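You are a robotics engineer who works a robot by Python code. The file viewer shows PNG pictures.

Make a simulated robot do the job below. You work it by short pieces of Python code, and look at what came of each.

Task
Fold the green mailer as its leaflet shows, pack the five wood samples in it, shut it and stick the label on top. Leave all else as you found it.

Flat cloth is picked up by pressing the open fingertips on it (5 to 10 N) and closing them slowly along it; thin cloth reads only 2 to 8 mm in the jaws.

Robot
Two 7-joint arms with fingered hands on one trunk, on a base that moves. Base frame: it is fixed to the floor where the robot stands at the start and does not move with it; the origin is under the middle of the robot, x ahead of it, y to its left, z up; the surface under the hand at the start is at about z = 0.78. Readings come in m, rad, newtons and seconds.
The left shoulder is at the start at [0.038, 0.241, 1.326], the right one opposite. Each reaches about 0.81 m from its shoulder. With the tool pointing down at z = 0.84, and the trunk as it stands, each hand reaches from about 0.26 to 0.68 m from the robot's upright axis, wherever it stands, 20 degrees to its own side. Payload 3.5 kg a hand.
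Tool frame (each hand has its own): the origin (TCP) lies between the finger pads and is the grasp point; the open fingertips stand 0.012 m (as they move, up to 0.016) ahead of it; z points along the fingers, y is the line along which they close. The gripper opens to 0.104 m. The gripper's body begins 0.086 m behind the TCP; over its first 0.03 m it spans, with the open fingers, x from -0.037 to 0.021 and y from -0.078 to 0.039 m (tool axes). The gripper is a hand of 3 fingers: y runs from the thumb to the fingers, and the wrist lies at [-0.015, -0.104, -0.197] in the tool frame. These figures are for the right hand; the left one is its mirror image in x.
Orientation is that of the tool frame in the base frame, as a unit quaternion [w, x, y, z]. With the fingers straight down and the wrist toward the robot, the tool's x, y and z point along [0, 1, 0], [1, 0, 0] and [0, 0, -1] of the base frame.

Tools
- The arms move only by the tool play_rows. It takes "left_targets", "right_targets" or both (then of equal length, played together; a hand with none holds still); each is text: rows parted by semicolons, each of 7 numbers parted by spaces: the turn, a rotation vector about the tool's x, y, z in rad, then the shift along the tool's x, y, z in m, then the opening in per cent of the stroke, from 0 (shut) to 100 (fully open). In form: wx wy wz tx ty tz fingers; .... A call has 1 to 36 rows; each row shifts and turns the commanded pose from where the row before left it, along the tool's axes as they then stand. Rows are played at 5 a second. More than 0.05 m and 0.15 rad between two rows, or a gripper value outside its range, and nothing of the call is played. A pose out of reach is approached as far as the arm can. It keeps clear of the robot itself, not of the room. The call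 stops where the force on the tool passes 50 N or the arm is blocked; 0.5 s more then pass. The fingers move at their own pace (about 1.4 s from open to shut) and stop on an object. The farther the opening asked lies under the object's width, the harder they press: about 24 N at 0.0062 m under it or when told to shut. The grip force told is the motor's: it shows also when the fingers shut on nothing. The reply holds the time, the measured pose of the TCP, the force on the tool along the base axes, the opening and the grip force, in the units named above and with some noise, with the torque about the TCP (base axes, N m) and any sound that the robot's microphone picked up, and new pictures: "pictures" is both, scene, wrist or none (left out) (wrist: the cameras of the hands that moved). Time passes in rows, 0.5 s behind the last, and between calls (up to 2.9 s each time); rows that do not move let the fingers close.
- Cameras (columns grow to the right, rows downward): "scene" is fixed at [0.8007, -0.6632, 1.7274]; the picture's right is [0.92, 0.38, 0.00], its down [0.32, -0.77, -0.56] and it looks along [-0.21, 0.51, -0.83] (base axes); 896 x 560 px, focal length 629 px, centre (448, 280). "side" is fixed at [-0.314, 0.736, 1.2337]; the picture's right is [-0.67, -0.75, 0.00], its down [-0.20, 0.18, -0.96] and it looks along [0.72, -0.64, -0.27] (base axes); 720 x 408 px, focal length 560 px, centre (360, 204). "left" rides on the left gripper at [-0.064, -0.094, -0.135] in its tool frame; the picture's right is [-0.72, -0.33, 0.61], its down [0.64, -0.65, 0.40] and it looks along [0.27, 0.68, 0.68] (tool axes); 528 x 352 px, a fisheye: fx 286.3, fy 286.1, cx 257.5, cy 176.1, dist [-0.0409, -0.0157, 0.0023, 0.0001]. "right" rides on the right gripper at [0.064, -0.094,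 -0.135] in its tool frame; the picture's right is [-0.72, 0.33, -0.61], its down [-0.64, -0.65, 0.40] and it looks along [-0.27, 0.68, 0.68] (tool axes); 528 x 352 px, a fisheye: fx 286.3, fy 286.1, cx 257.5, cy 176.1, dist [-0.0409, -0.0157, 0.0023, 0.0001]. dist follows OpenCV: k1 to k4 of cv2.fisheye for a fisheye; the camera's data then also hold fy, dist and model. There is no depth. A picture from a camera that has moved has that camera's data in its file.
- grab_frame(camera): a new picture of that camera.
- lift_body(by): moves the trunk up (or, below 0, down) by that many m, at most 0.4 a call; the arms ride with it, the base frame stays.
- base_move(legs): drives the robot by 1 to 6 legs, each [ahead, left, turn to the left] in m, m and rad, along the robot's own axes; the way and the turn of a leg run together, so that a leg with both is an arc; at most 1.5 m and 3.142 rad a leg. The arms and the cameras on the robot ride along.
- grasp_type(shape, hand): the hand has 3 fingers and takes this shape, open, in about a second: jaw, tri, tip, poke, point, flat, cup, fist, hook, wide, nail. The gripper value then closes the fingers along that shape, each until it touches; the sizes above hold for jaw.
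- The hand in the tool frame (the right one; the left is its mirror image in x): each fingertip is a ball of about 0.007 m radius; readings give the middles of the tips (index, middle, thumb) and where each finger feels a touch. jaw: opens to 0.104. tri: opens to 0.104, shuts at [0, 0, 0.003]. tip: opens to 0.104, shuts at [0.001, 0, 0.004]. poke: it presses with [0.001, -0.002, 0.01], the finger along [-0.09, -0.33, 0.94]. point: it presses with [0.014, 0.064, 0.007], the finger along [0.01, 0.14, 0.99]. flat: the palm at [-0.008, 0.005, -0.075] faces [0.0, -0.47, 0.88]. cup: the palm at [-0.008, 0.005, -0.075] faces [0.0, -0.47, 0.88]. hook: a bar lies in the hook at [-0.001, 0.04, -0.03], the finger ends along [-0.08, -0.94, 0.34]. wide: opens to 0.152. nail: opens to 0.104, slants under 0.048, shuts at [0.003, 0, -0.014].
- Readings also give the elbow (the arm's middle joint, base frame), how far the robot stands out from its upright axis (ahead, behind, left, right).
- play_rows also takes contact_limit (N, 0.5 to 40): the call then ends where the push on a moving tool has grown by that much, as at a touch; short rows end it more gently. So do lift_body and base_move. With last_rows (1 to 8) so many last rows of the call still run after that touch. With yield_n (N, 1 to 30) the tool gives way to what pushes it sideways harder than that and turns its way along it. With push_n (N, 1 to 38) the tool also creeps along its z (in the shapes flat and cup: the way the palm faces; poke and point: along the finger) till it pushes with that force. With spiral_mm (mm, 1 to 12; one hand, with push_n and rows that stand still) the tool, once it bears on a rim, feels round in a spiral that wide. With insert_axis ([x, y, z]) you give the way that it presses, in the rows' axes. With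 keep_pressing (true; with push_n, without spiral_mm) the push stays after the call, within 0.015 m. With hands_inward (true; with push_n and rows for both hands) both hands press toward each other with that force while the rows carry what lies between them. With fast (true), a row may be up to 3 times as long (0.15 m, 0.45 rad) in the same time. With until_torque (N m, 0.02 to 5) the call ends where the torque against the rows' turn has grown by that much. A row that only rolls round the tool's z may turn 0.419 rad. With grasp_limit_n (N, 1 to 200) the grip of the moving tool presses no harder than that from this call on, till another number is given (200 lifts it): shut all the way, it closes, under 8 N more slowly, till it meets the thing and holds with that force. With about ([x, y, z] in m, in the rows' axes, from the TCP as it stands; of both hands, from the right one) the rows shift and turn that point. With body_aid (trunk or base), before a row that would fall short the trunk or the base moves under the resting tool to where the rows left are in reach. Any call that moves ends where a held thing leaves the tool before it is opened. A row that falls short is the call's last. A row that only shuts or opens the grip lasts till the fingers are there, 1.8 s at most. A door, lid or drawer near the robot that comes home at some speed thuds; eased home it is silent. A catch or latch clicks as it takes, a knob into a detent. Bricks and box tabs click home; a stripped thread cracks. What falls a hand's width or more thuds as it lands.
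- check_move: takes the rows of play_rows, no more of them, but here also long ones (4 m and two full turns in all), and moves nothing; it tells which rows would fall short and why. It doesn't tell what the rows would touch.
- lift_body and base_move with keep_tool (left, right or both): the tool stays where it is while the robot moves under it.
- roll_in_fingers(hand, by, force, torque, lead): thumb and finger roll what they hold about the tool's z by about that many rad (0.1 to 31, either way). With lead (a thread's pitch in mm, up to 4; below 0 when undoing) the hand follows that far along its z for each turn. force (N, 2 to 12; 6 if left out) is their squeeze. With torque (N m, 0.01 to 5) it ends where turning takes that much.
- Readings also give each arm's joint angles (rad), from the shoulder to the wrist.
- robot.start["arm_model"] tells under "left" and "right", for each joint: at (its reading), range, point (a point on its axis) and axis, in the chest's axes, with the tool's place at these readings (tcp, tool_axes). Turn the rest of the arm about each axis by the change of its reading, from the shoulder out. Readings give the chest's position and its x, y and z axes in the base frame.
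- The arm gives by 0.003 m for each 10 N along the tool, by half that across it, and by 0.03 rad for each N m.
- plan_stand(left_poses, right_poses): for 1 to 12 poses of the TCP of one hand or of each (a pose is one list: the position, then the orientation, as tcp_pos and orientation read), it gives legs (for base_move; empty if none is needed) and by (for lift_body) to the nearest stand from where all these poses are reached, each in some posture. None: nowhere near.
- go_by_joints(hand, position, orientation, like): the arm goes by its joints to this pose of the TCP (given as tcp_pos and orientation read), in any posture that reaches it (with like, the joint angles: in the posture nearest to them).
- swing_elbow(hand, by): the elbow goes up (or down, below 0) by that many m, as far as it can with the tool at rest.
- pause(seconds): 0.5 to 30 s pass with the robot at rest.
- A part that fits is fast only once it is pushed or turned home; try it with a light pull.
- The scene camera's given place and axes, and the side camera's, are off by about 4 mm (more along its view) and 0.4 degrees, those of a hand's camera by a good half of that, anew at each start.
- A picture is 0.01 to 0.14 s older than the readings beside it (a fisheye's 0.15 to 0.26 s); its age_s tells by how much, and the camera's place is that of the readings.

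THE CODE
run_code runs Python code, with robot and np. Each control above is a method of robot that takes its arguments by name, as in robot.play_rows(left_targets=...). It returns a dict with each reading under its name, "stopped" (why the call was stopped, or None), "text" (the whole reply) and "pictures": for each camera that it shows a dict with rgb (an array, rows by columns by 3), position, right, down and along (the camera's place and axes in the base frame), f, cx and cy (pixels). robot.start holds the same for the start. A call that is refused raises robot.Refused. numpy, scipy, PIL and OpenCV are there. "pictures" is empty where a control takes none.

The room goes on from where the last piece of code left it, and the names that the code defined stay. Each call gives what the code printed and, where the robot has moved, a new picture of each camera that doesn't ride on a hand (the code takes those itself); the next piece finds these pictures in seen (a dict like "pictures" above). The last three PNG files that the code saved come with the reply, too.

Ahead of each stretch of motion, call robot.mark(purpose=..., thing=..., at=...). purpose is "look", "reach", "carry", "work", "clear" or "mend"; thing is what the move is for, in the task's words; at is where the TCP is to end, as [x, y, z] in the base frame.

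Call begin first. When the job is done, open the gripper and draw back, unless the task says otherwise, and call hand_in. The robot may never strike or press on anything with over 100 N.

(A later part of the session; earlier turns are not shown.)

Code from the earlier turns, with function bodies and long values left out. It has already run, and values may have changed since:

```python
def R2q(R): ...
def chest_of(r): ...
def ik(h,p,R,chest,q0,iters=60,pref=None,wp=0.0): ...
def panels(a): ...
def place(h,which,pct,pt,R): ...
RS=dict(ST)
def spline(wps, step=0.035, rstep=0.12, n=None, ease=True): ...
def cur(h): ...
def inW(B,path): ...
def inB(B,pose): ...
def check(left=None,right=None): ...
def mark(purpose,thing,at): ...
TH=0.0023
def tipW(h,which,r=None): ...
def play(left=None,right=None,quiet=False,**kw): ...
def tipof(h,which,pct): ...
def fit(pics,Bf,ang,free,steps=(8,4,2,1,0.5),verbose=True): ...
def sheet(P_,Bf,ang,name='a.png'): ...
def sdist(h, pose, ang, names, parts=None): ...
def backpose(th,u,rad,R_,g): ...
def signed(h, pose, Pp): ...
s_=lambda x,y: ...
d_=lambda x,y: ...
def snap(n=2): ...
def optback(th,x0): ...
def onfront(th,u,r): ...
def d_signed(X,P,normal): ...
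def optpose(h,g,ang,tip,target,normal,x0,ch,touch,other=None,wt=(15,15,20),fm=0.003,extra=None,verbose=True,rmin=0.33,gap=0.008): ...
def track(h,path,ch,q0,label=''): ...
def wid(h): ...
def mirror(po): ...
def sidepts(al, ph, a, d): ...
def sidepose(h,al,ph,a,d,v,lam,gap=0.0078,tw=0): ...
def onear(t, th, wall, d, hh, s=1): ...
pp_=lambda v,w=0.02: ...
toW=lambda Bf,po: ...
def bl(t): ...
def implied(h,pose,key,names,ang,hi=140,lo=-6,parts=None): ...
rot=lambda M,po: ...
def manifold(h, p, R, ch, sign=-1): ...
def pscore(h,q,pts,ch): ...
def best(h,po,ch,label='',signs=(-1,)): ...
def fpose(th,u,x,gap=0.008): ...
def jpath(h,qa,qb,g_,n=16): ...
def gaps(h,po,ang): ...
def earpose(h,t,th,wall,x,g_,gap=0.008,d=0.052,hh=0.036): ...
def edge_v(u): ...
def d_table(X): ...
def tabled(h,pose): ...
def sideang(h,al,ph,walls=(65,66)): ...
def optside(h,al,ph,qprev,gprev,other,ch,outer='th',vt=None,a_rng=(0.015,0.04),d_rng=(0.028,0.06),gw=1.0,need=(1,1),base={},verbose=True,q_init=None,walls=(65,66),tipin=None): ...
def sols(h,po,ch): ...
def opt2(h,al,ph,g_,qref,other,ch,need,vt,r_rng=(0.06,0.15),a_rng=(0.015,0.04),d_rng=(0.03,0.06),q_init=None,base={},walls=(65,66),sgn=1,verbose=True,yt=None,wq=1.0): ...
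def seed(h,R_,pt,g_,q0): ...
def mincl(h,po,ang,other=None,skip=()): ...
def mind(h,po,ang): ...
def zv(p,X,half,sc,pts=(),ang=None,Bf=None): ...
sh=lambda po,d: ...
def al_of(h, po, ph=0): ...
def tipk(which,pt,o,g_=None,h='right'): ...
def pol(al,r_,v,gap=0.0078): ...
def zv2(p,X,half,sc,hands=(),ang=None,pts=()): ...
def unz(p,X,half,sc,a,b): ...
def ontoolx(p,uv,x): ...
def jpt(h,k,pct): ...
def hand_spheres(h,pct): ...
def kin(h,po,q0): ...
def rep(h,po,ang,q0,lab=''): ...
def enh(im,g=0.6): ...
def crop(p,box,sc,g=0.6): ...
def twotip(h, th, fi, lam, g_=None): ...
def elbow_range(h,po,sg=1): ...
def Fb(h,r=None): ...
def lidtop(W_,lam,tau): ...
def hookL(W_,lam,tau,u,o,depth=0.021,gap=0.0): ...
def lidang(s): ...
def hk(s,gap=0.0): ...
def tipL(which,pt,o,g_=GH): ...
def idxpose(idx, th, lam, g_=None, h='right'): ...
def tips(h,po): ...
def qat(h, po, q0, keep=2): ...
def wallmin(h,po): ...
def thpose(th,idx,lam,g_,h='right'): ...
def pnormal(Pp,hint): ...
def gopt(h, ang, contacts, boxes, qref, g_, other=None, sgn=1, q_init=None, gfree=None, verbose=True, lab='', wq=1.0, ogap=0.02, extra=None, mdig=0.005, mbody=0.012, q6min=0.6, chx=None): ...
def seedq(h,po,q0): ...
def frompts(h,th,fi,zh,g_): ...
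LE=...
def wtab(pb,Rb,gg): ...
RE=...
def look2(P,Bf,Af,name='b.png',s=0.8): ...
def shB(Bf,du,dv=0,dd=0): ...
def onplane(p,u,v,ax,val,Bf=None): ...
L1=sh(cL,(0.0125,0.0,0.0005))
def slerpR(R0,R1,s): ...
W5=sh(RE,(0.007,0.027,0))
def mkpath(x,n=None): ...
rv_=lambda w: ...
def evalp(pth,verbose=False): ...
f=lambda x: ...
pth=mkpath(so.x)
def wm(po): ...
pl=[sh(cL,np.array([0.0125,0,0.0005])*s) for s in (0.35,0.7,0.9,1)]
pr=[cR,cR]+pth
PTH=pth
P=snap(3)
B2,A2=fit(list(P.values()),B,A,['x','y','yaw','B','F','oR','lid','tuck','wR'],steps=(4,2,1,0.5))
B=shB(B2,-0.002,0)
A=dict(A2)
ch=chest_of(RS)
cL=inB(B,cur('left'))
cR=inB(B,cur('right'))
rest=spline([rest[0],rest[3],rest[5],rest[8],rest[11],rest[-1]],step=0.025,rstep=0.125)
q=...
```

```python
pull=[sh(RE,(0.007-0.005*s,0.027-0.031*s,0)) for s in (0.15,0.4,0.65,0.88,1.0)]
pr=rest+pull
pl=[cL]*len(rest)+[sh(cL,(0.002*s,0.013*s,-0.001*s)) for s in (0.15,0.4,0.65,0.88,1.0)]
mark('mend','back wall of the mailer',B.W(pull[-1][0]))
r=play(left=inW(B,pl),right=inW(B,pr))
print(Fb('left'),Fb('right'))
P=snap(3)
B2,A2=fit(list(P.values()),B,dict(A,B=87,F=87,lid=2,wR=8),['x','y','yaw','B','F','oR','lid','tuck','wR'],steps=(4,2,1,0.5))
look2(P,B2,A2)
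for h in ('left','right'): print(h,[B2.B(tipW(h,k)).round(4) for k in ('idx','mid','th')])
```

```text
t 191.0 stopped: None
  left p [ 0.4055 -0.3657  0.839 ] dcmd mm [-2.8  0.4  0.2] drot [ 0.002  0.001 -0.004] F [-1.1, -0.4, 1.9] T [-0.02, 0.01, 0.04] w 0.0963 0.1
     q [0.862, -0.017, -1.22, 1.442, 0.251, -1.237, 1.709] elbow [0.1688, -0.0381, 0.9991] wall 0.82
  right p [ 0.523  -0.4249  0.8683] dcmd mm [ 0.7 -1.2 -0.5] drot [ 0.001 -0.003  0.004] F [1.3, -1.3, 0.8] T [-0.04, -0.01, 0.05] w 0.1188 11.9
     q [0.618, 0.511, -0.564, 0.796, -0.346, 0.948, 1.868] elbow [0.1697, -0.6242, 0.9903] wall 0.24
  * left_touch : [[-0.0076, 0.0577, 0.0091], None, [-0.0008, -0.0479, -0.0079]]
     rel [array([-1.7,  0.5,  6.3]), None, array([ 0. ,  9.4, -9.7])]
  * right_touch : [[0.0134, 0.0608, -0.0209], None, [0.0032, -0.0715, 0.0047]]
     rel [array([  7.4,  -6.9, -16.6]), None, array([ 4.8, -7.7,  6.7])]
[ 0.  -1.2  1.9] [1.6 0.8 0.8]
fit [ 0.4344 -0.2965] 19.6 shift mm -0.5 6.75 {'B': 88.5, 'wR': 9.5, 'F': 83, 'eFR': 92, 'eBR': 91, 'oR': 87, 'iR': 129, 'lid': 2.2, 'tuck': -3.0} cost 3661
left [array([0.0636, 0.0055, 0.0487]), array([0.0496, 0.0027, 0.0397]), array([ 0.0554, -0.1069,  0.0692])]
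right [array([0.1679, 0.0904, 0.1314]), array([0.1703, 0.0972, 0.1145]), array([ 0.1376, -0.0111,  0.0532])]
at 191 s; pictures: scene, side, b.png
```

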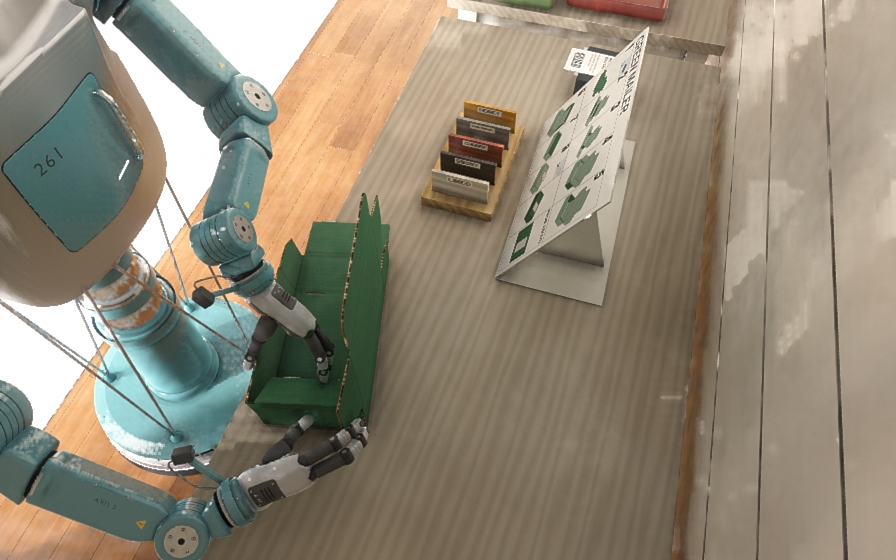

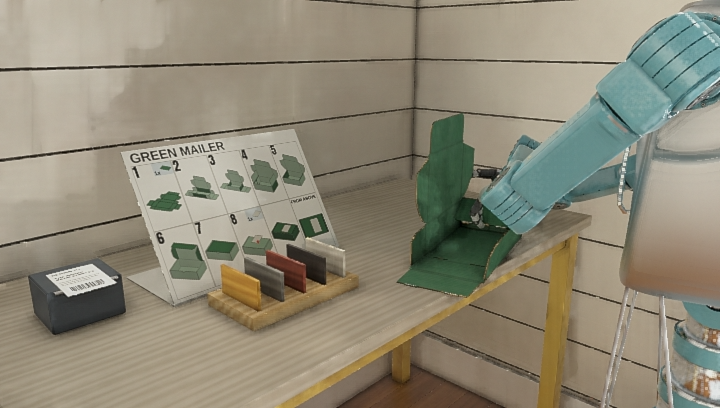

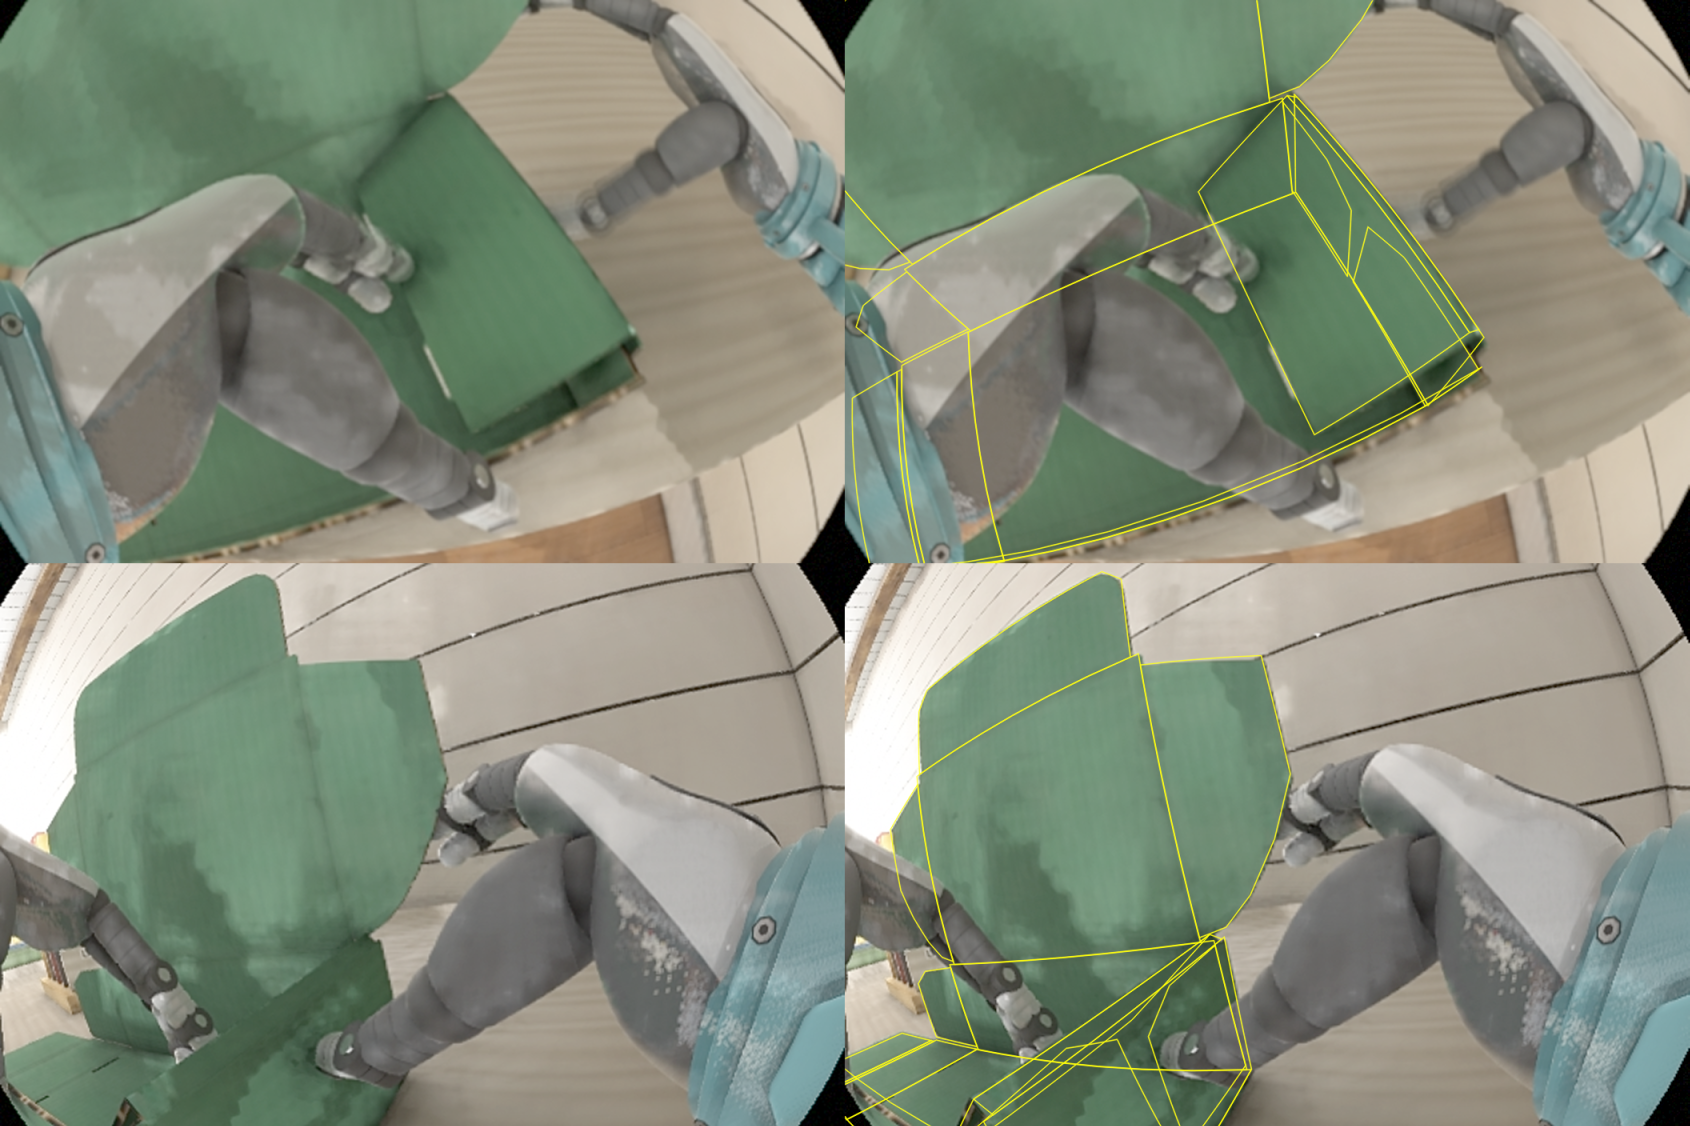

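```python
P=snap(3); ch=chest_of(RS)
B2,A2=fit(list(P.values()),B2,A2,['x','y','yaw','B','F','oR','lid','tuck','wR'],steps=(2,1,0.5))
look2(P,B2,A2)
B=shB(B2,-0.001,-0.001); A=dict(A2)
cL=inB(B,cur('left')); cR=inB(B,cur('right'))
print(tips('left',cL),mincl('left',cL,A)); print(tips('right',cR),mincl('right',cR,A))
print(RS['chest_pos'] if 'chest_pos' in RS else [k for k in RS if 'chest' in k])
```

```text
fit [ 0.4349 -0.2963] 19.6 shift mm 0.0 0.5 {'B': 89.5, 'wR': 8.5, 'F': 83, 'eFR': 92, 'eBR': 91, 'oR': 87, 'iR': 129, 'lid': 0.8, 'tuck': -2.0} cost 3655
[array([0.0659, 0.0054, 0.0495]), array([0.0517, 0.0048, 0.0395]), array([ 0.0574, -0.1019,  0.0675])] idx3-iR -4 th3-F 3 mid3-floor 28
[array([0.1643, 0.0888, 0.1289]), array([0.171 , 0.0969, 0.1153]), array([ 0.1357, -0.0122,  0.0546])] idx2-wR -4 th3-oR 1 th3-eFR 8
['chest position', 'chest axes']
at 191 s; pictures: b.png
```

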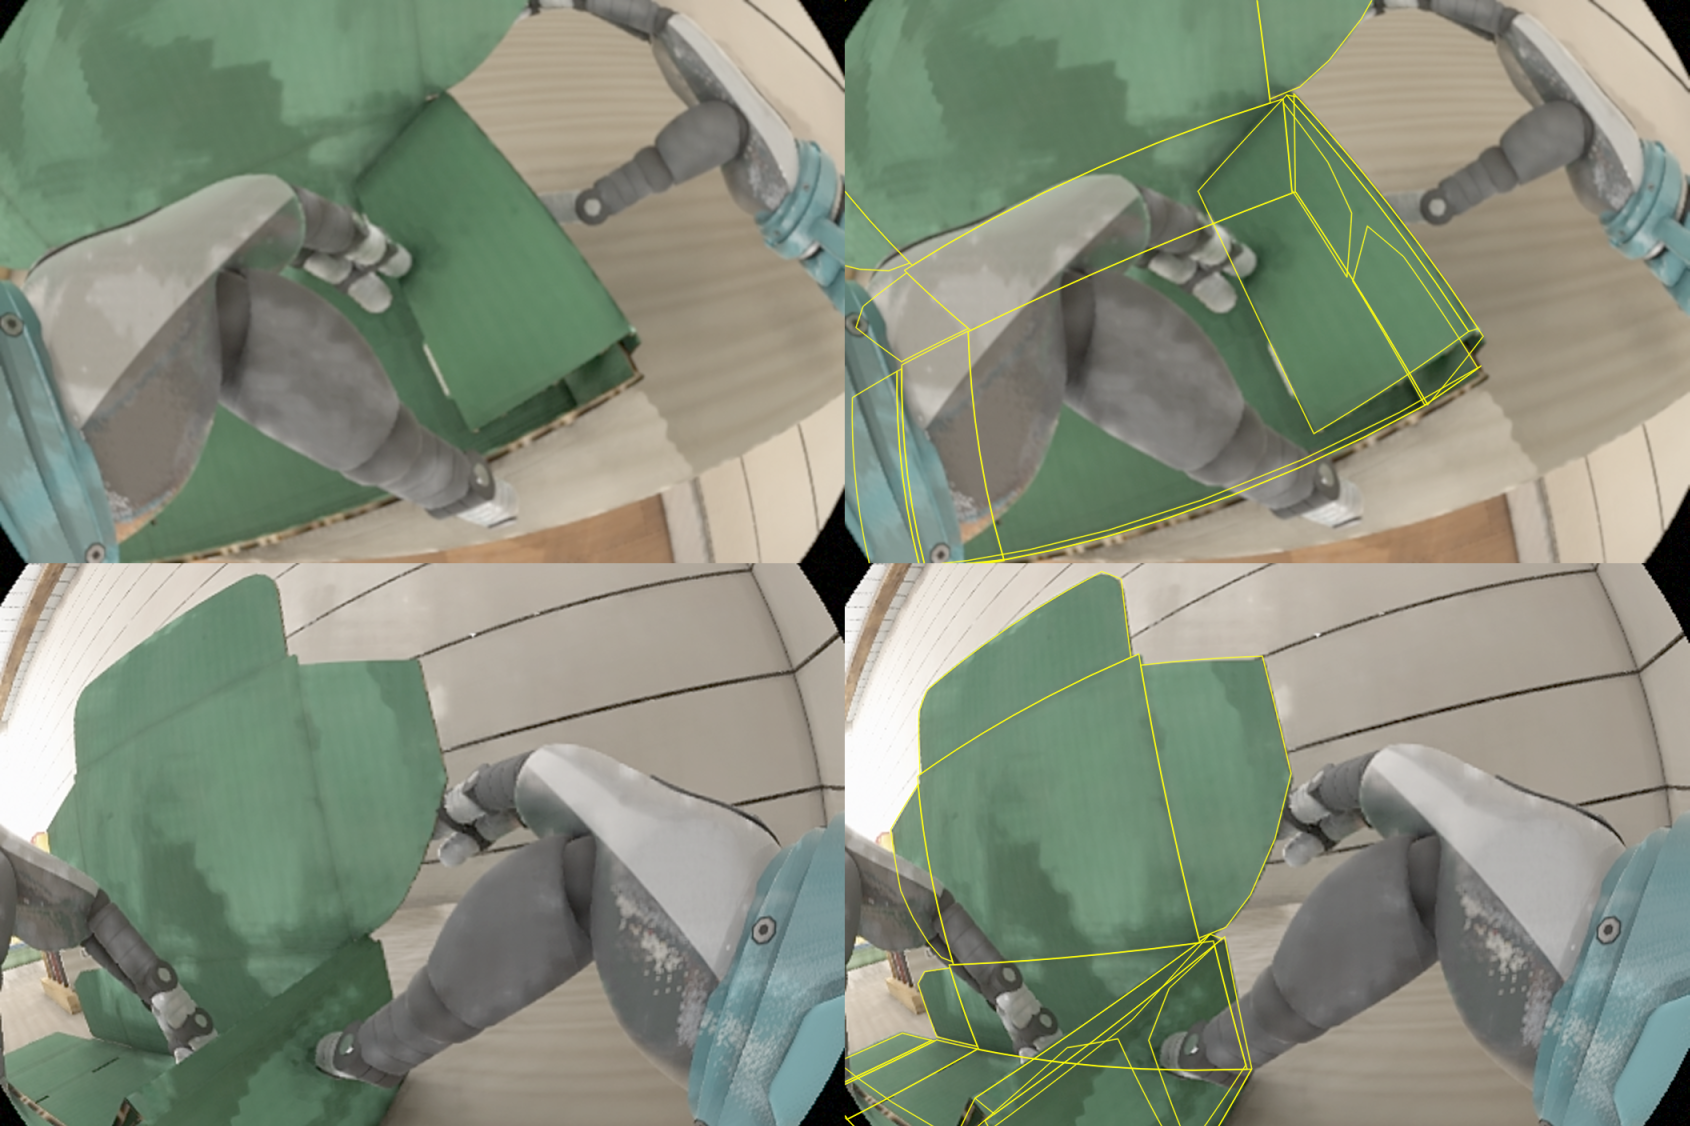

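```python
def about(po,pt,w):
    R_=rv_(np.array(w,float)); pt=np.array(pt,float); return (pt+R_@(po[0]-pt),R_@po[1],po[2])
def keep(h,po,which,g,d=(0,0,0)):
    t=po[0]+po[1]@tipof(h,which,po[2]); return (place(h,which,g,t+np.array(d,float),po[1]),po[1],g)
thR=tips('right',cR)[2]
pl=[keep('left',cL,'idx',92-11*s,np.array([0.0015,0,-0.001])*min(1,2*s)) for s in (0.3,0.55,0.8,1,1,1)]
pr=[sh(about(cR,thR,(0,0,np.radians(4)*s)),(0,-0.002*s,0)) for s in (0.4,0.8,1,1,1,1)]
print(tips('left',pl[-1]),tips('right',pr[-1]))
mark('mend','front wall of the mailer',B.W(pl[-1][0]))
r=play(left=inW(B,pl),right=inW(B,pr))
print(Fb('left'),Fb('right'))
P=snap(3)
B2,A2=fit(list(P.values()),B,dict(A,F=87),['x','y','yaw','B','F','oR','lid','tuck','wR'],steps=(4,2,1,0.5))
look2(P,B2,A2)
for h in ('left','right'): print(h,[B2.B(tipW(h,k)).round(4) for k in ('idx','mid','th')])
```

```text
[array([0.0674, 0.0054, 0.0485]), array([0.0531, 0.0047, 0.0387]), array([ 0.0591, -0.0913,  0.0642])] [array([0.1572, 0.0885, 0.1289]), array([0.1633, 0.0971, 0.1153]), array([ 0.1357, -0.0142,  0.0546])]
t 192.5 stopped: stopped in row 3 (right hand): the held thing left the tool; the commanded pose is now the measured one
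  left p [ 0.4083 -0.3666  0.8388] dcmd mm [-1.4 -1.1  1. ] drot [-0.003  0.002 -0.003] F [-1.4, -0.2, 2.7] T [0.01, 0.02, 0.03] w 0.0847 9.5
     q [0.866, -0.021, -1.216, 1.433, 0.255, -1.234, 1.702] elbow [0.1721, -0.0394, 1.0018] wall 0.82
  right p [ 0.5209 -0.4228  0.8678] dcmd mm [-0.7 -0.5 -1. ] drot [0.    0.002 0.005] F [1.1, -0.9, 0.0] T [0.04, 0.08, 0.0] w 0.115 0.1
     q [0.651, 0.501, -0.586, 0.738, -0.354, 1.0, 1.881] elbow [0.1778, -0.6199, 0.9923] wall 0.24
  * left_touch : [[-0.0088, 0.0422, 0.0117], None, [0.0007, -0.0334, -0.0124]]
     rel [array([-3. ,  3. ,  7.5]), None, array([  1.8,   5.8, -18.5])]
  * right_touch : [[0.0128, 0.0599, -0.0137], None, None]
     rel [array([  7.4,  -6.3, -12.4]), None, None]
[-0.3 -1.4  2.7] [1.2 0.7 0. ]
fit [ 0.4385 -0.2959] 20.9 shift mm 1.75 4.5 {'B': 89.5, 'wR': 10.5, 'F': 89.5, 'eFR': 92, 'eBR': 91, 'oR': 89, 'iR': 129, 'lid': 0.8, 'tuck': 0.0} cost 4490
left [array([ 0.0644, -0.0155,  0.0508]), array([ 0.05  , -0.0081,  0.0411]), array([ 0.0573, -0.0929,  0.062 ])]
right [array([0.1622, 0.0826, 0.1284]), array([0.1687, 0.088 , 0.1143]), array([ 0.1355, -0.0215,  0.053 ])]
at 193 s; pictures: scene, side, b.png
```

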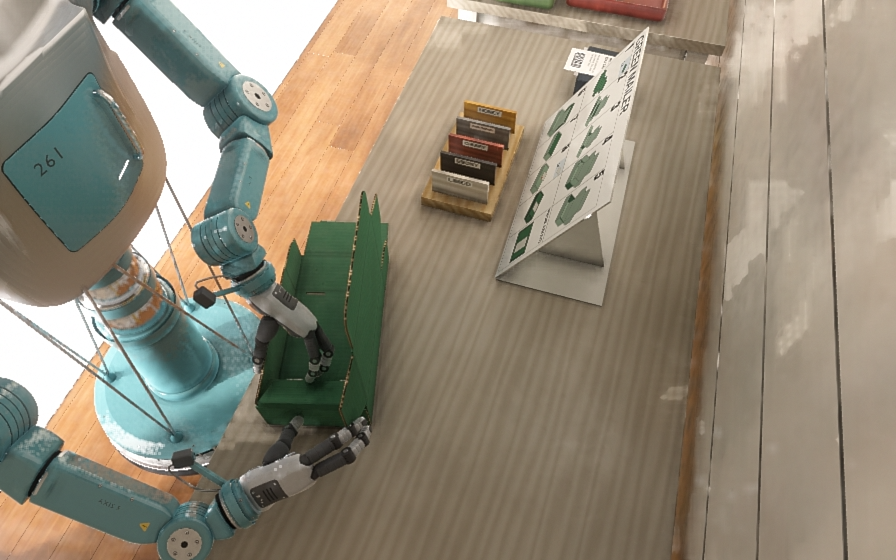

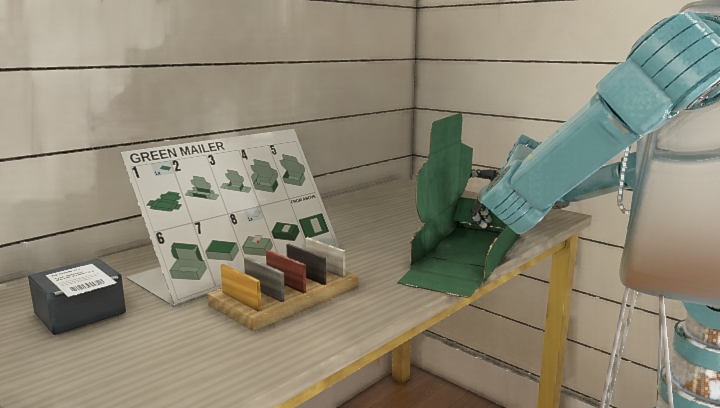

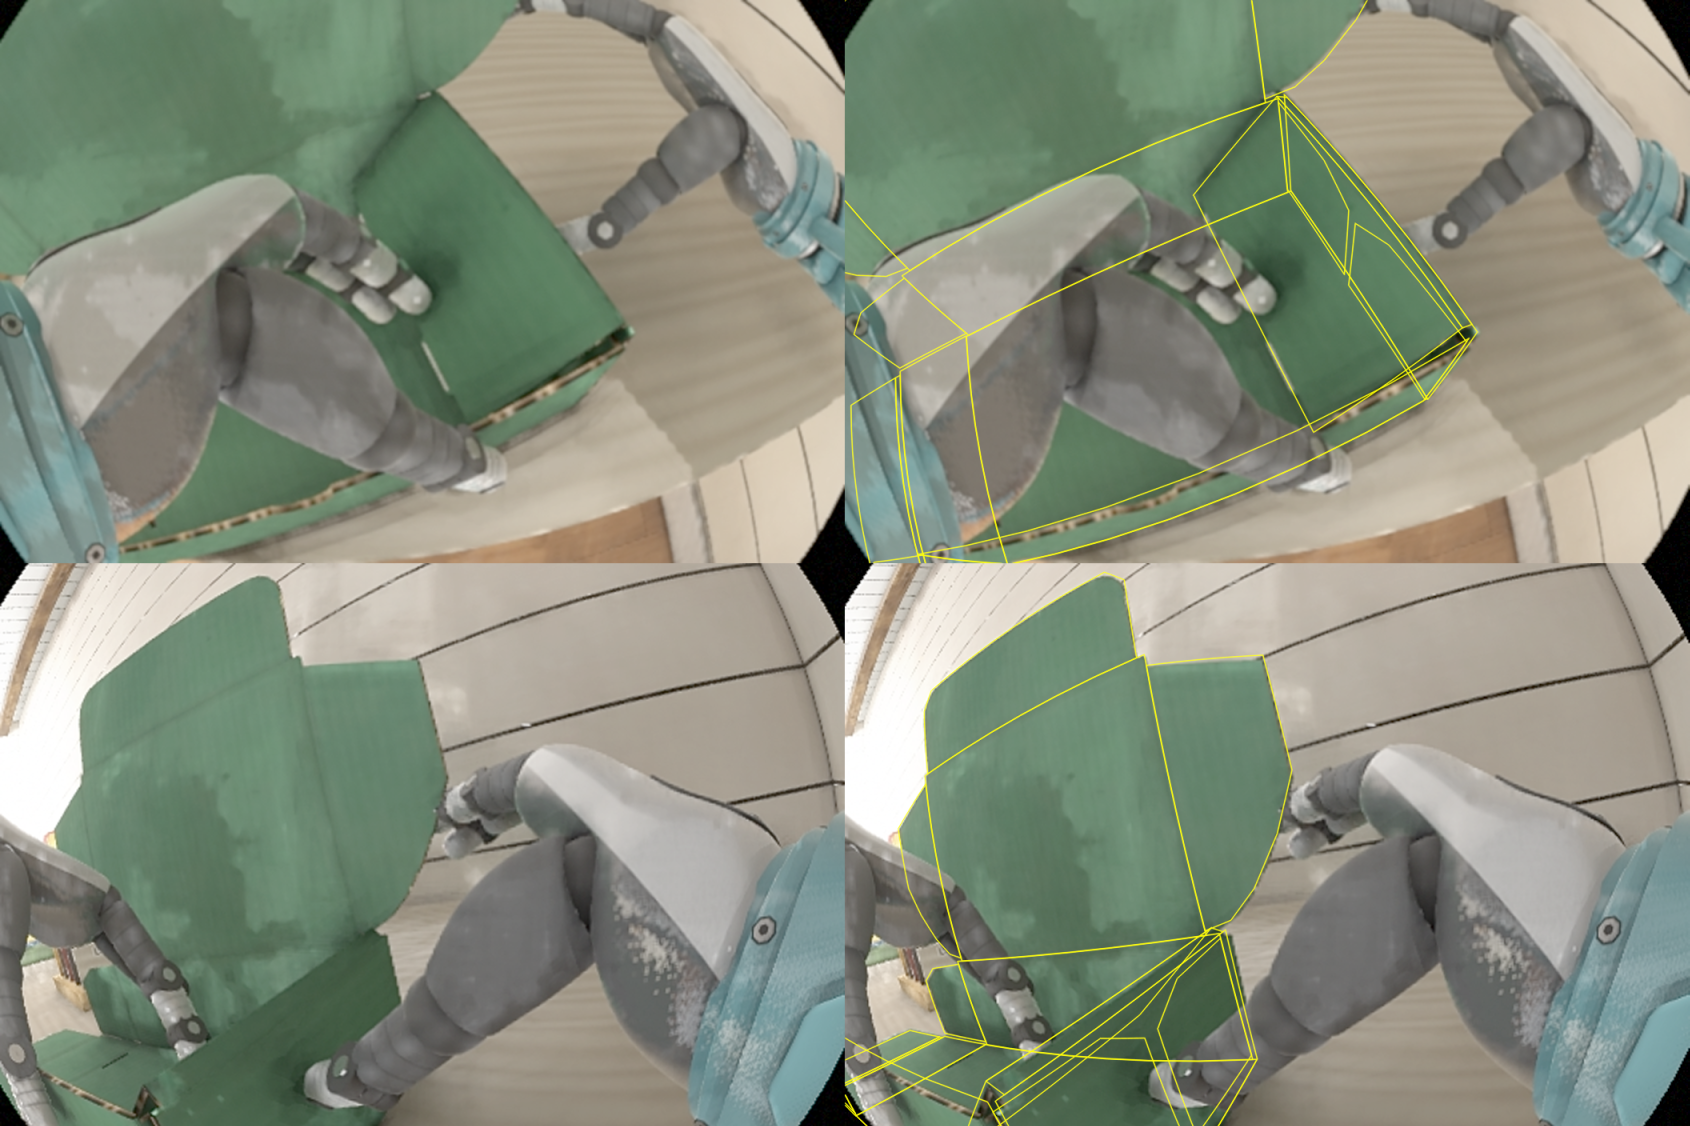

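```python
B=shB(B2,-0.001,-0.001); A=dict(A2); A['F']=88; ch=chest_of(RS)
print(RS['left_fingertips'],RS['right_fingertips'])
for g in (55,60,65,70,81): print(g,[tipof('left',k,g).round(4) for k in ('idx','mid','th')])
cL=inB(B,cur('left')); cR=inB(B,cur('right'))
g_=62; c1=(cL[0],cL[1],g_)
print(tips('left',c1),mincl('left',c1,A)); print(tips('right',cR),mincl('right',cR,A))
print('z',cL[1][:,2].round(2),'y',cL[1][:,1].round(2))
def idxarc(i,rad,gap=0.0085,o=90):
    Pn=panels(dict(A,iR=i,oR=o))['iR']; h_=Pn[0]; t_=Pn[1]; d=(t_-h_)*[1,0,1]; d/=np.linalg.norm(d); n=np.array([d[2],0,-d[0]])
    return h_*[1,0,1]+d*rad+n*gap
for i in (129,140,150,160,170,180): print(i,idxarc(i,0.057).round(4),panels(dict(A,iR=i,oR=90))['iR'][1].round(4))
```

```text
[[-0.0058, 0.0392, 0.0042], [0.0111, 0.0476, 0.004], [-0.0011, -0.0392, 0.0061]] [[0.0054, 0.0662, -0.0013], [-0.011, 0.0645, -0.0005], [-0.0011, -0.0649, -0.0027]]
55 [array([-0.0062,  0.0351,  0.0032]), array([0.011 , 0.0356, 0.0042]), array([ 0.0005, -0.0368,  0.0032])]
60 [array([-0.0062,  0.0376,  0.0031]), array([0.011 , 0.0382, 0.0042]), array([ 0.0005, -0.0393,  0.0031])]
65 [array([-0.0062,  0.0402,  0.003 ]), array([0.011 , 0.0408, 0.0042]), array([ 0.0005, -0.0418,  0.0031])]
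70 [array([-0.0062,  0.0427,  0.003 ]), array([0.011 , 0.0434, 0.0042]), array([ 0.0005, -0.0444,  0.003 ])]
81 [array([-0.0062,  0.0483,  0.0028]), array([0.011 , 0.0491, 0.0042]), array([ 0.0004, -0.0498,  0.0028])]
[array([ 0.0645, -0.0131,  0.0511]), array([ 0.0501, -0.0136,  0.0417]), array([ 0.0549, -0.0908,  0.0629])] idx3-iR -1 th3-F 1 mid3-floor 30
[array([0.1623, 0.0819, 0.1288]), array([0.1689, 0.0901, 0.1152]), array([ 0.1347, -0.0194,  0.0547])] idx2-wR -8 th3-oR 1 th3-eFR 7
z [ 0.48 -0.19 -0.85] y [ 0.05  0.98 -0.19]
129 [0.0675 0.     0.0517] [ 0.06   -0.074   0.0347]
140 [0.0737 0.     0.0422] [ 0.0696 -0.074   0.0241]
150 [0.0809 0.     0.0347] [ 0.08   -0.074   0.0162]
160 [0.0891 0.     0.0286] [ 0.0915 -0.074   0.0102]
170 [0.0983 0.     0.0241] [ 0.1038 -0.074   0.0063]
180 [0.108  0.     0.0212] [ 0.1165 -0.074   0.0046]
at 193 s; pictures: none, as the robot has not moved
```

```python
def thF(po,ang):
    N,C,r=hand_spheres('left',po[2]); X=po[0]+C@po[1].T; m=np.array([n[:2]=='th' for n in N]); Pp=panels(ang)['F']
    return (d_signed(X,Pp,pnormal(Pp,np.array([0,-1.,0])))-r-TH/2)[m].min()
print(thF(c1,A))
from scipy.optimize import brentq
def s4pose(i,rad,s,d0,gap=0.0085):
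    R_=slerpR(cL[1],LE[1],s); t=idxarc(i,rad,gap)
    f=lambda v:thF((place('left','idx',g_,t+[0,v,0],R_),R_,g_),A)-d0
    v=brentq(f,-0.04,-0.005) if f(-0.04)*f(-0.005)<0 else None
    if v is None:
        vs=np.linspace(-0.04,0.01,51); v=vs[np.argmax([f(x)<0 for x in vs])]
    return (place('left','idx',g_,t+[0,v,0],R_),R_,g_)
S4=[]
for i,rad,s in [(135,0.058,0.08),(142,0.057,0.2),(150,0.056,0.35),(158,0.054,0.52),(166,0.052,0.7),(173,0.051,0.86),(180,0.050,1.0)]:
    po=s4pose(i,rad,s,thF(c1,A)); S4.append(po)
    print(i,po[0].round(3),tips('left',po),mincl('left',po,dict(A,iR=i,oR=90),cR,skip=('eFR','eBR')))
check(left=inW(B,[(p,R,81.0) for p,R,_ in S4]))
```

```text
0.0007049837906436558
135 [ 0.061 -0.051  0.053] [array([ 0.07  , -0.0137,  0.0456]), array([ 0.0557, -0.0144,  0.036 ]), array([ 0.0605, -0.0912,  0.0587])] idx3-iR -2 th3-F 1 mid3-floor 25
142 [ 0.066 -0.052  0.049] [array([ 0.0751, -0.0151,  0.0406]), array([ 0.061 , -0.0161,  0.0307]), array([ 0.0657, -0.0923,  0.0555])] idx3-iR -2 th2-F 1 mid3-floor 20
150 [ 0.073 -0.055  0.045] [array([ 0.0814, -0.0177,  0.0356]), array([ 0.0676, -0.0192,  0.0253]), array([ 0.0721, -0.0945,  0.0528])] idx3-iR -2 th2-F 1 mid3-floor 14
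158 [ 0.08  -0.057  0.043] [array([ 0.0885, -0.0198,  0.0325]), array([ 0.0751, -0.0218,  0.0218]), array([ 0.0792, -0.0959,  0.0523])] idx3-iR -1 th2-F 1 mid3-floor 11
166 [ 0.087 -0.058  0.042] [array([ 0.0957, -0.0215,  0.0305]), array([ 0.0828, -0.0241,  0.0195]), array([ 0.0863, -0.0969,  0.0531])] idx3-iR -1 th2-F 1 mid3-floor 9
173 [ 0.093 -0.059  0.042] [array([ 0.1019, -0.0231,  0.029 ]), array([ 0.0893, -0.0262,  0.0176]), array([ 0.0923, -0.0977,  0.0539])] idx3-iR -1 th2-F 1 mid3-floor 7
180 [ 0.099 -0.06   0.042] [array([ 0.108 , -0.0243,  0.0282]), array([ 0.0958, -0.0279,  0.0165]), array([ 0.0982, -0.0982,  0.0551])] idx3-iR -0 th2-F 1 mid3-floor 6
every row is in reach
left fingertips at the last pose, as now bent (base frame): [[0.452, -0.406, 0.807], [0.452, -0.392, 0.793], [0.382, -0.424, 0.834]]
at 193 s; pictures: scene, side
```

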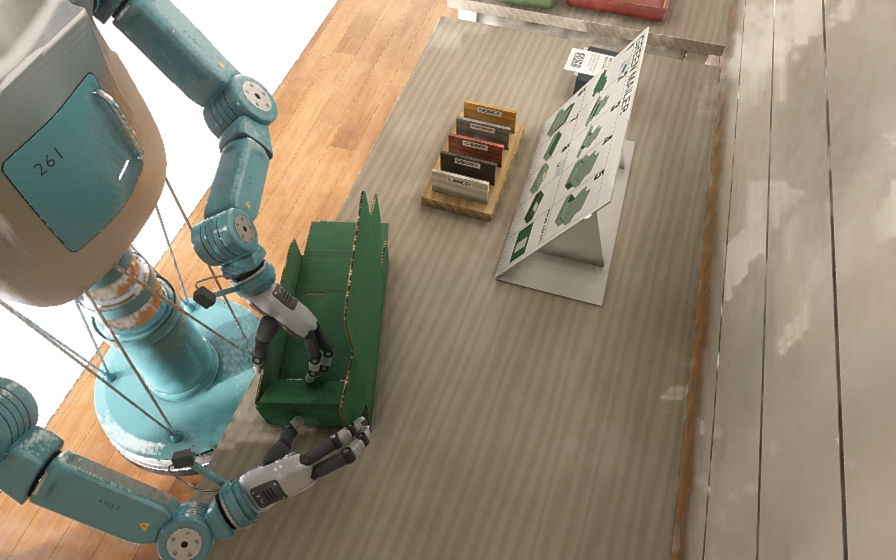

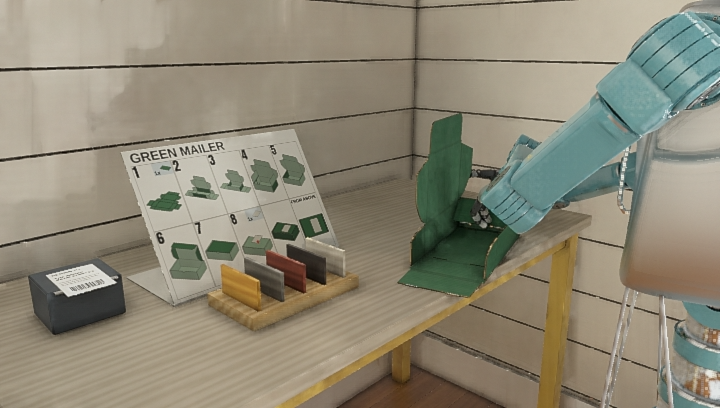

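```python
mark('work','right inner wall of the mailer',B.W(S4[-1][0]))
r=play(left=inW(B,[(p,R,81.0) for p,R,_ in S4[:5]]),contact_limit=16)
print(Fb('left'),Fb('right'))
P=snap(3)
B2,A2=fit(list(P.values()),B,dict(A,iR=163),['x','y','yaw','B','F','oR','lid','tuck','wR'],steps=(4,2,1,0.5))
look2(P,B2,A2)
for h in ('left','right'): print(h,[B2.B(tipW(h,k)).round(4) for k in ('idx','mid','th')])
```

```text
t 194.6 stopped: None
  left p [ 0.4138 -0.3966  0.822 ] dcmd mm [-0.2  0.6  0.2] drot [0.001 0.001 0.001] F [-1.6, 1.8, 1.0] T [0.05, -0.03, 0.1] w 0.0848 0.2
     q [0.925, -0.04, -1.304, 1.278, 0.429, -1.002, 1.84] elbow [0.1813, -0.0477, 1.0166] wall 0.81
  right p [ 0.5214 -0.4229  0.868 ] dcmd mm [-0.2 -0.6 -0.8] drot [0.002 0.003 0.002] F [1.1, -1.4, -0.2] T [0.05, 0.07, -0.05] w 0.1158 0.2
     q [0.649, 0.501, -0.585, 0.742, -0.354, 0.998, 1.881] elbow [0.1778, -0.6199, 0.9923] wall 0.24
  * left_touch : [[-0.0096, 0.0537, 0.0114], None, [-0.0005, -0.0406, -0.0276]]
     rel [array([-3.7,  4. ,  7.1]), None, array([ -0.7,   9.1, -30.5])]
  * right_touch : [[0.0132, 0.0584, -0.0141], None, None]
     rel [array([  7. ,  -6.6, -12.8]), None, None]
[-2.3 -0.9  1. ] [ 1.7  0.5 -0.2]
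fit [ 0.4378 -0.2961] 21.5 shift mm 1.0 0.25 {'B': 90.5, 'wR': 10.0, 'F': 85.5, 'eFR': 92, 'eBR': 91, 'oR': 89, 'iR': 163, 'lid': 0.8, 'tuck': -1.0} cost 3520
left [array([ 0.095 , -0.0128,  0.0259]), array([ 0.0817, -0.016 ,  0.0166]), array([ 0.0833, -0.1067,  0.0567])]
right [array([0.1629, 0.0807, 0.1286]), array([0.1701, 0.0874, 0.1144]), array([ 0.1354, -0.0217,  0.0532])]
at 195 s; pictures: scene, side, b.png
```

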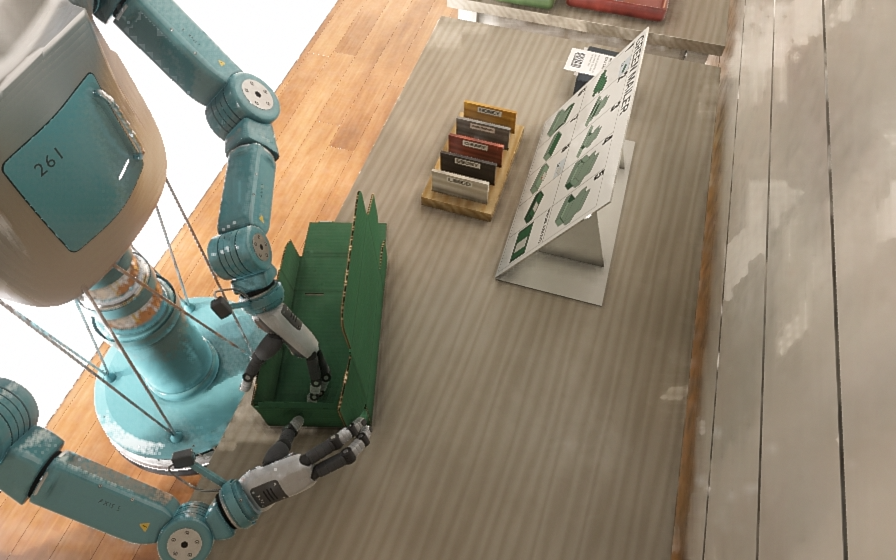

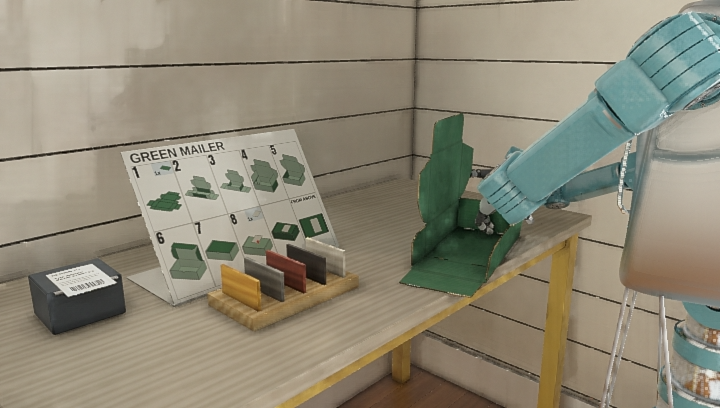

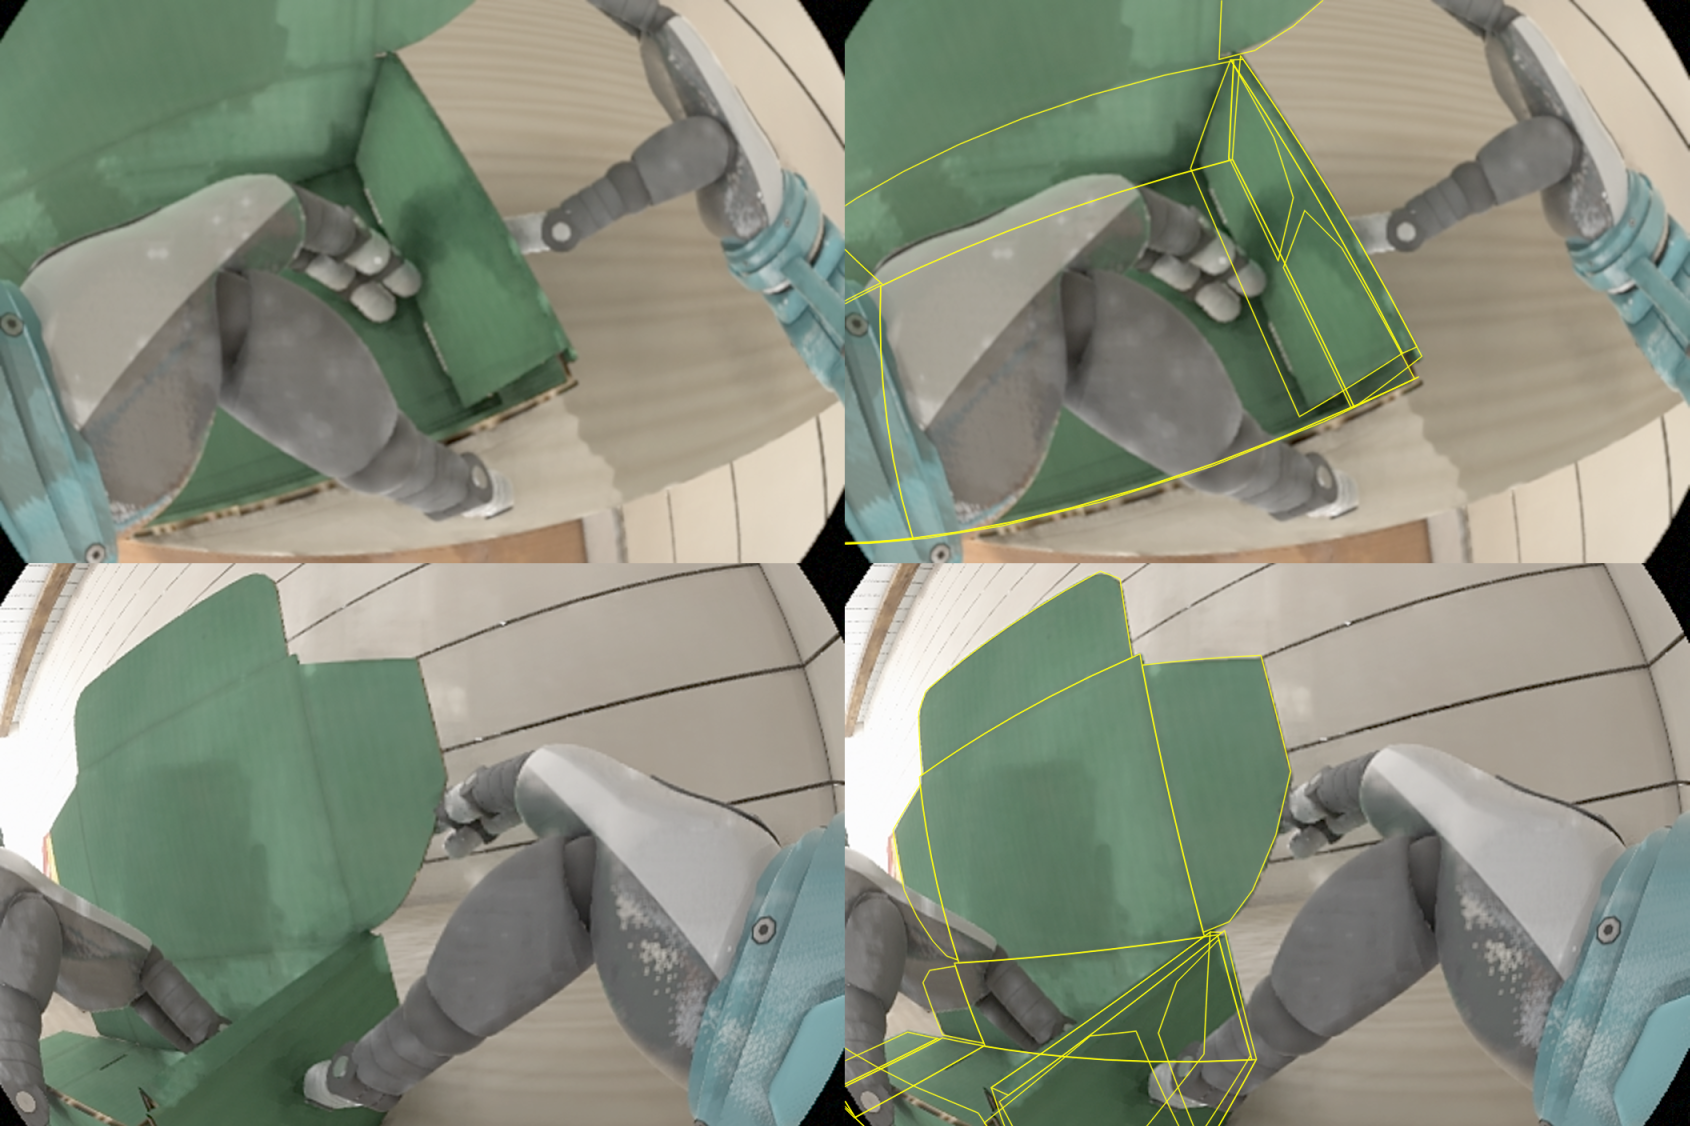

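```python
B=shB(B2,-0.001,-0.001); A=dict(A2); A['F']=84; A['iR']=166
cL=inB(B,cur('left')); cR=inB(B,cur('right')); g_=81
print(tips('left',cL),thF(cL,A),tips('right',cR))
t0_=tips('left',cL)[0]
pl=[]
for s,u,z in [(0.3,0.1005,0.0265),(0.6,0.105,0.027),(0.85,0.109,0.0275),(1,0.1125,0.028),(1,0.1145,0.028)]:
    R_=slerpR(cL[1],LE[1],s); po=(place('left','idx',81,[u,t0_[1],z],R_),R_,81.0)
    for it in range(3): po=sh(po,(0,thF(po,dict(A,F=84+4*min(1,s*1.6)))-thF(cL,A),0))
    pl.append(po); print(tips('left',po),mincl('left',po,dict(A,iR=180,oR=90,F=88),cR,skip=('eFR','eBR')))
r=play(left=inW(B,pl),contact_limit=18)
print(Fb('left'),Fb('right'))
P=snap(3)
B2,A2=fit(list(P.values()),B,dict(A,iR=179,F=87),['x','y','yaw','B','F','oR','lid','tuck','wR'],steps=(4,2,1,0.5))
look2(P,B2,A2)
for h in ('left','right'): print(h,[B2.B(tipW(h,k)).round(4) for k in ('idx','mid','th')])
```

```text
[array([ 0.096 , -0.0126,  0.0275]), array([ 0.0831, -0.0149,  0.0161]), array([ 0.0846, -0.1058,  0.0565])] 0.0015021585596454012 [array([0.1632, 0.081 , 0.1288]), array([0.1699, 0.0891, 0.1152]), array([ 0.1345, -0.02  ,  0.0547])]
[array([ 0.1005, -0.011 ,  0.0265]), array([ 0.0879, -0.0137,  0.0149]), array([ 0.0893, -0.1037,  0.0571])] th2-F 4 mid3-floor 4 mid3-table 7
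[array([ 0.105 , -0.0083,  0.027 ]), array([ 0.0926, -0.0113,  0.0152]), array([ 0.0939, -0.1005,  0.0593])] th2-F 2 idx3-iR 3 mid3-floor 5
[array([ 0.109 , -0.0075,  0.0275]), array([ 0.0968, -0.0108,  0.0156]), array([ 0.098 , -0.0992,  0.0612])] idx3-iR -1 th2-F 2 mid3-floor 5
[array([ 0.1125, -0.007 ,  0.028 ]), array([ 0.1005, -0.0104,  0.016 ]), array([ 0.1016, -0.0984,  0.0625])] idx3-iR -5 th2-F 2 idx3-oR 2
[array([ 0.1145, -0.007 ,  0.028 ]), array([ 0.1025, -0.0104,  0.016 ]), array([ 0.1036, -0.0984,  0.0625])] idx3-iR -6 idx3-oR -0 th2-F 2
t 196.2 stopped: None
  left p [ 0.4265 -0.4105  0.8244] dcmd mm [-0.4  1.8 -0.4] drot [0.002 0.006 0.015] F [-5.8, 4.7, 0.3] T [0.07, 0.06, 0.25] w 0.085 0.0
     q [1.025, -0.066, -1.414, 1.166, 0.572, -0.873, 1.943] elbow [0.1976, -0.0518, 1.0352] wall 0.80
  right p [ 0.5225 -0.4248  0.8686] dcmd mm [ 0.9 -2.5 -0.2] drot [-0.002 -0.001  0.004] F [5.8, -3.7, 0.7] T [-0.06, -0.06, 0.11] w 0.115 0.0
     q [0.658, 0.503, -0.588, 0.73, -0.356, 1.009, 1.881] elbow [0.1797, -0.6194, 0.9957] wall 0.24
  * left_touch : [[-0.009, 0.0542, 0.0117], None, [0.001, -0.0433, -0.0229]]
     rel [array([-4.3,  5.5,  7.7]), None, array([  1.3,   7.5, -26.3])]
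  * right_touch : [[0.0102, 0.0581, -0.0103], None, [0.0014, -0.0717, 0.0049]]
     rel [array([ 4.3, -5.5, -9.8]), None, array([ 3.9, -8.5,  5.6])]
[-6.5 -3.7  0.3] [5.6 4.  0.7]
fit [ 0.4401 -0.2987] 22.5 shift mm 4.25 2.25 {'B': 91.5, 'wR': 15.5, 'F': 86.0, 'eFR': 92, 'eBR': 91, 'oR': 89, 'iR': 179, 'lid': 0.8, 'tuck': 5.0} cost 3702
left [array([ 0.1072, -0.0112,  0.0254]), array([ 0.0957, -0.0143,  0.0158]), array([ 0.0974, -0.1029,  0.0629])]
right [array([0.162 , 0.0763, 0.1281]), array([0.1703, 0.0835, 0.1153]), array([ 0.1336, -0.0221,  0.0529])]
at 196 s; pictures: scene, side, b.png
```

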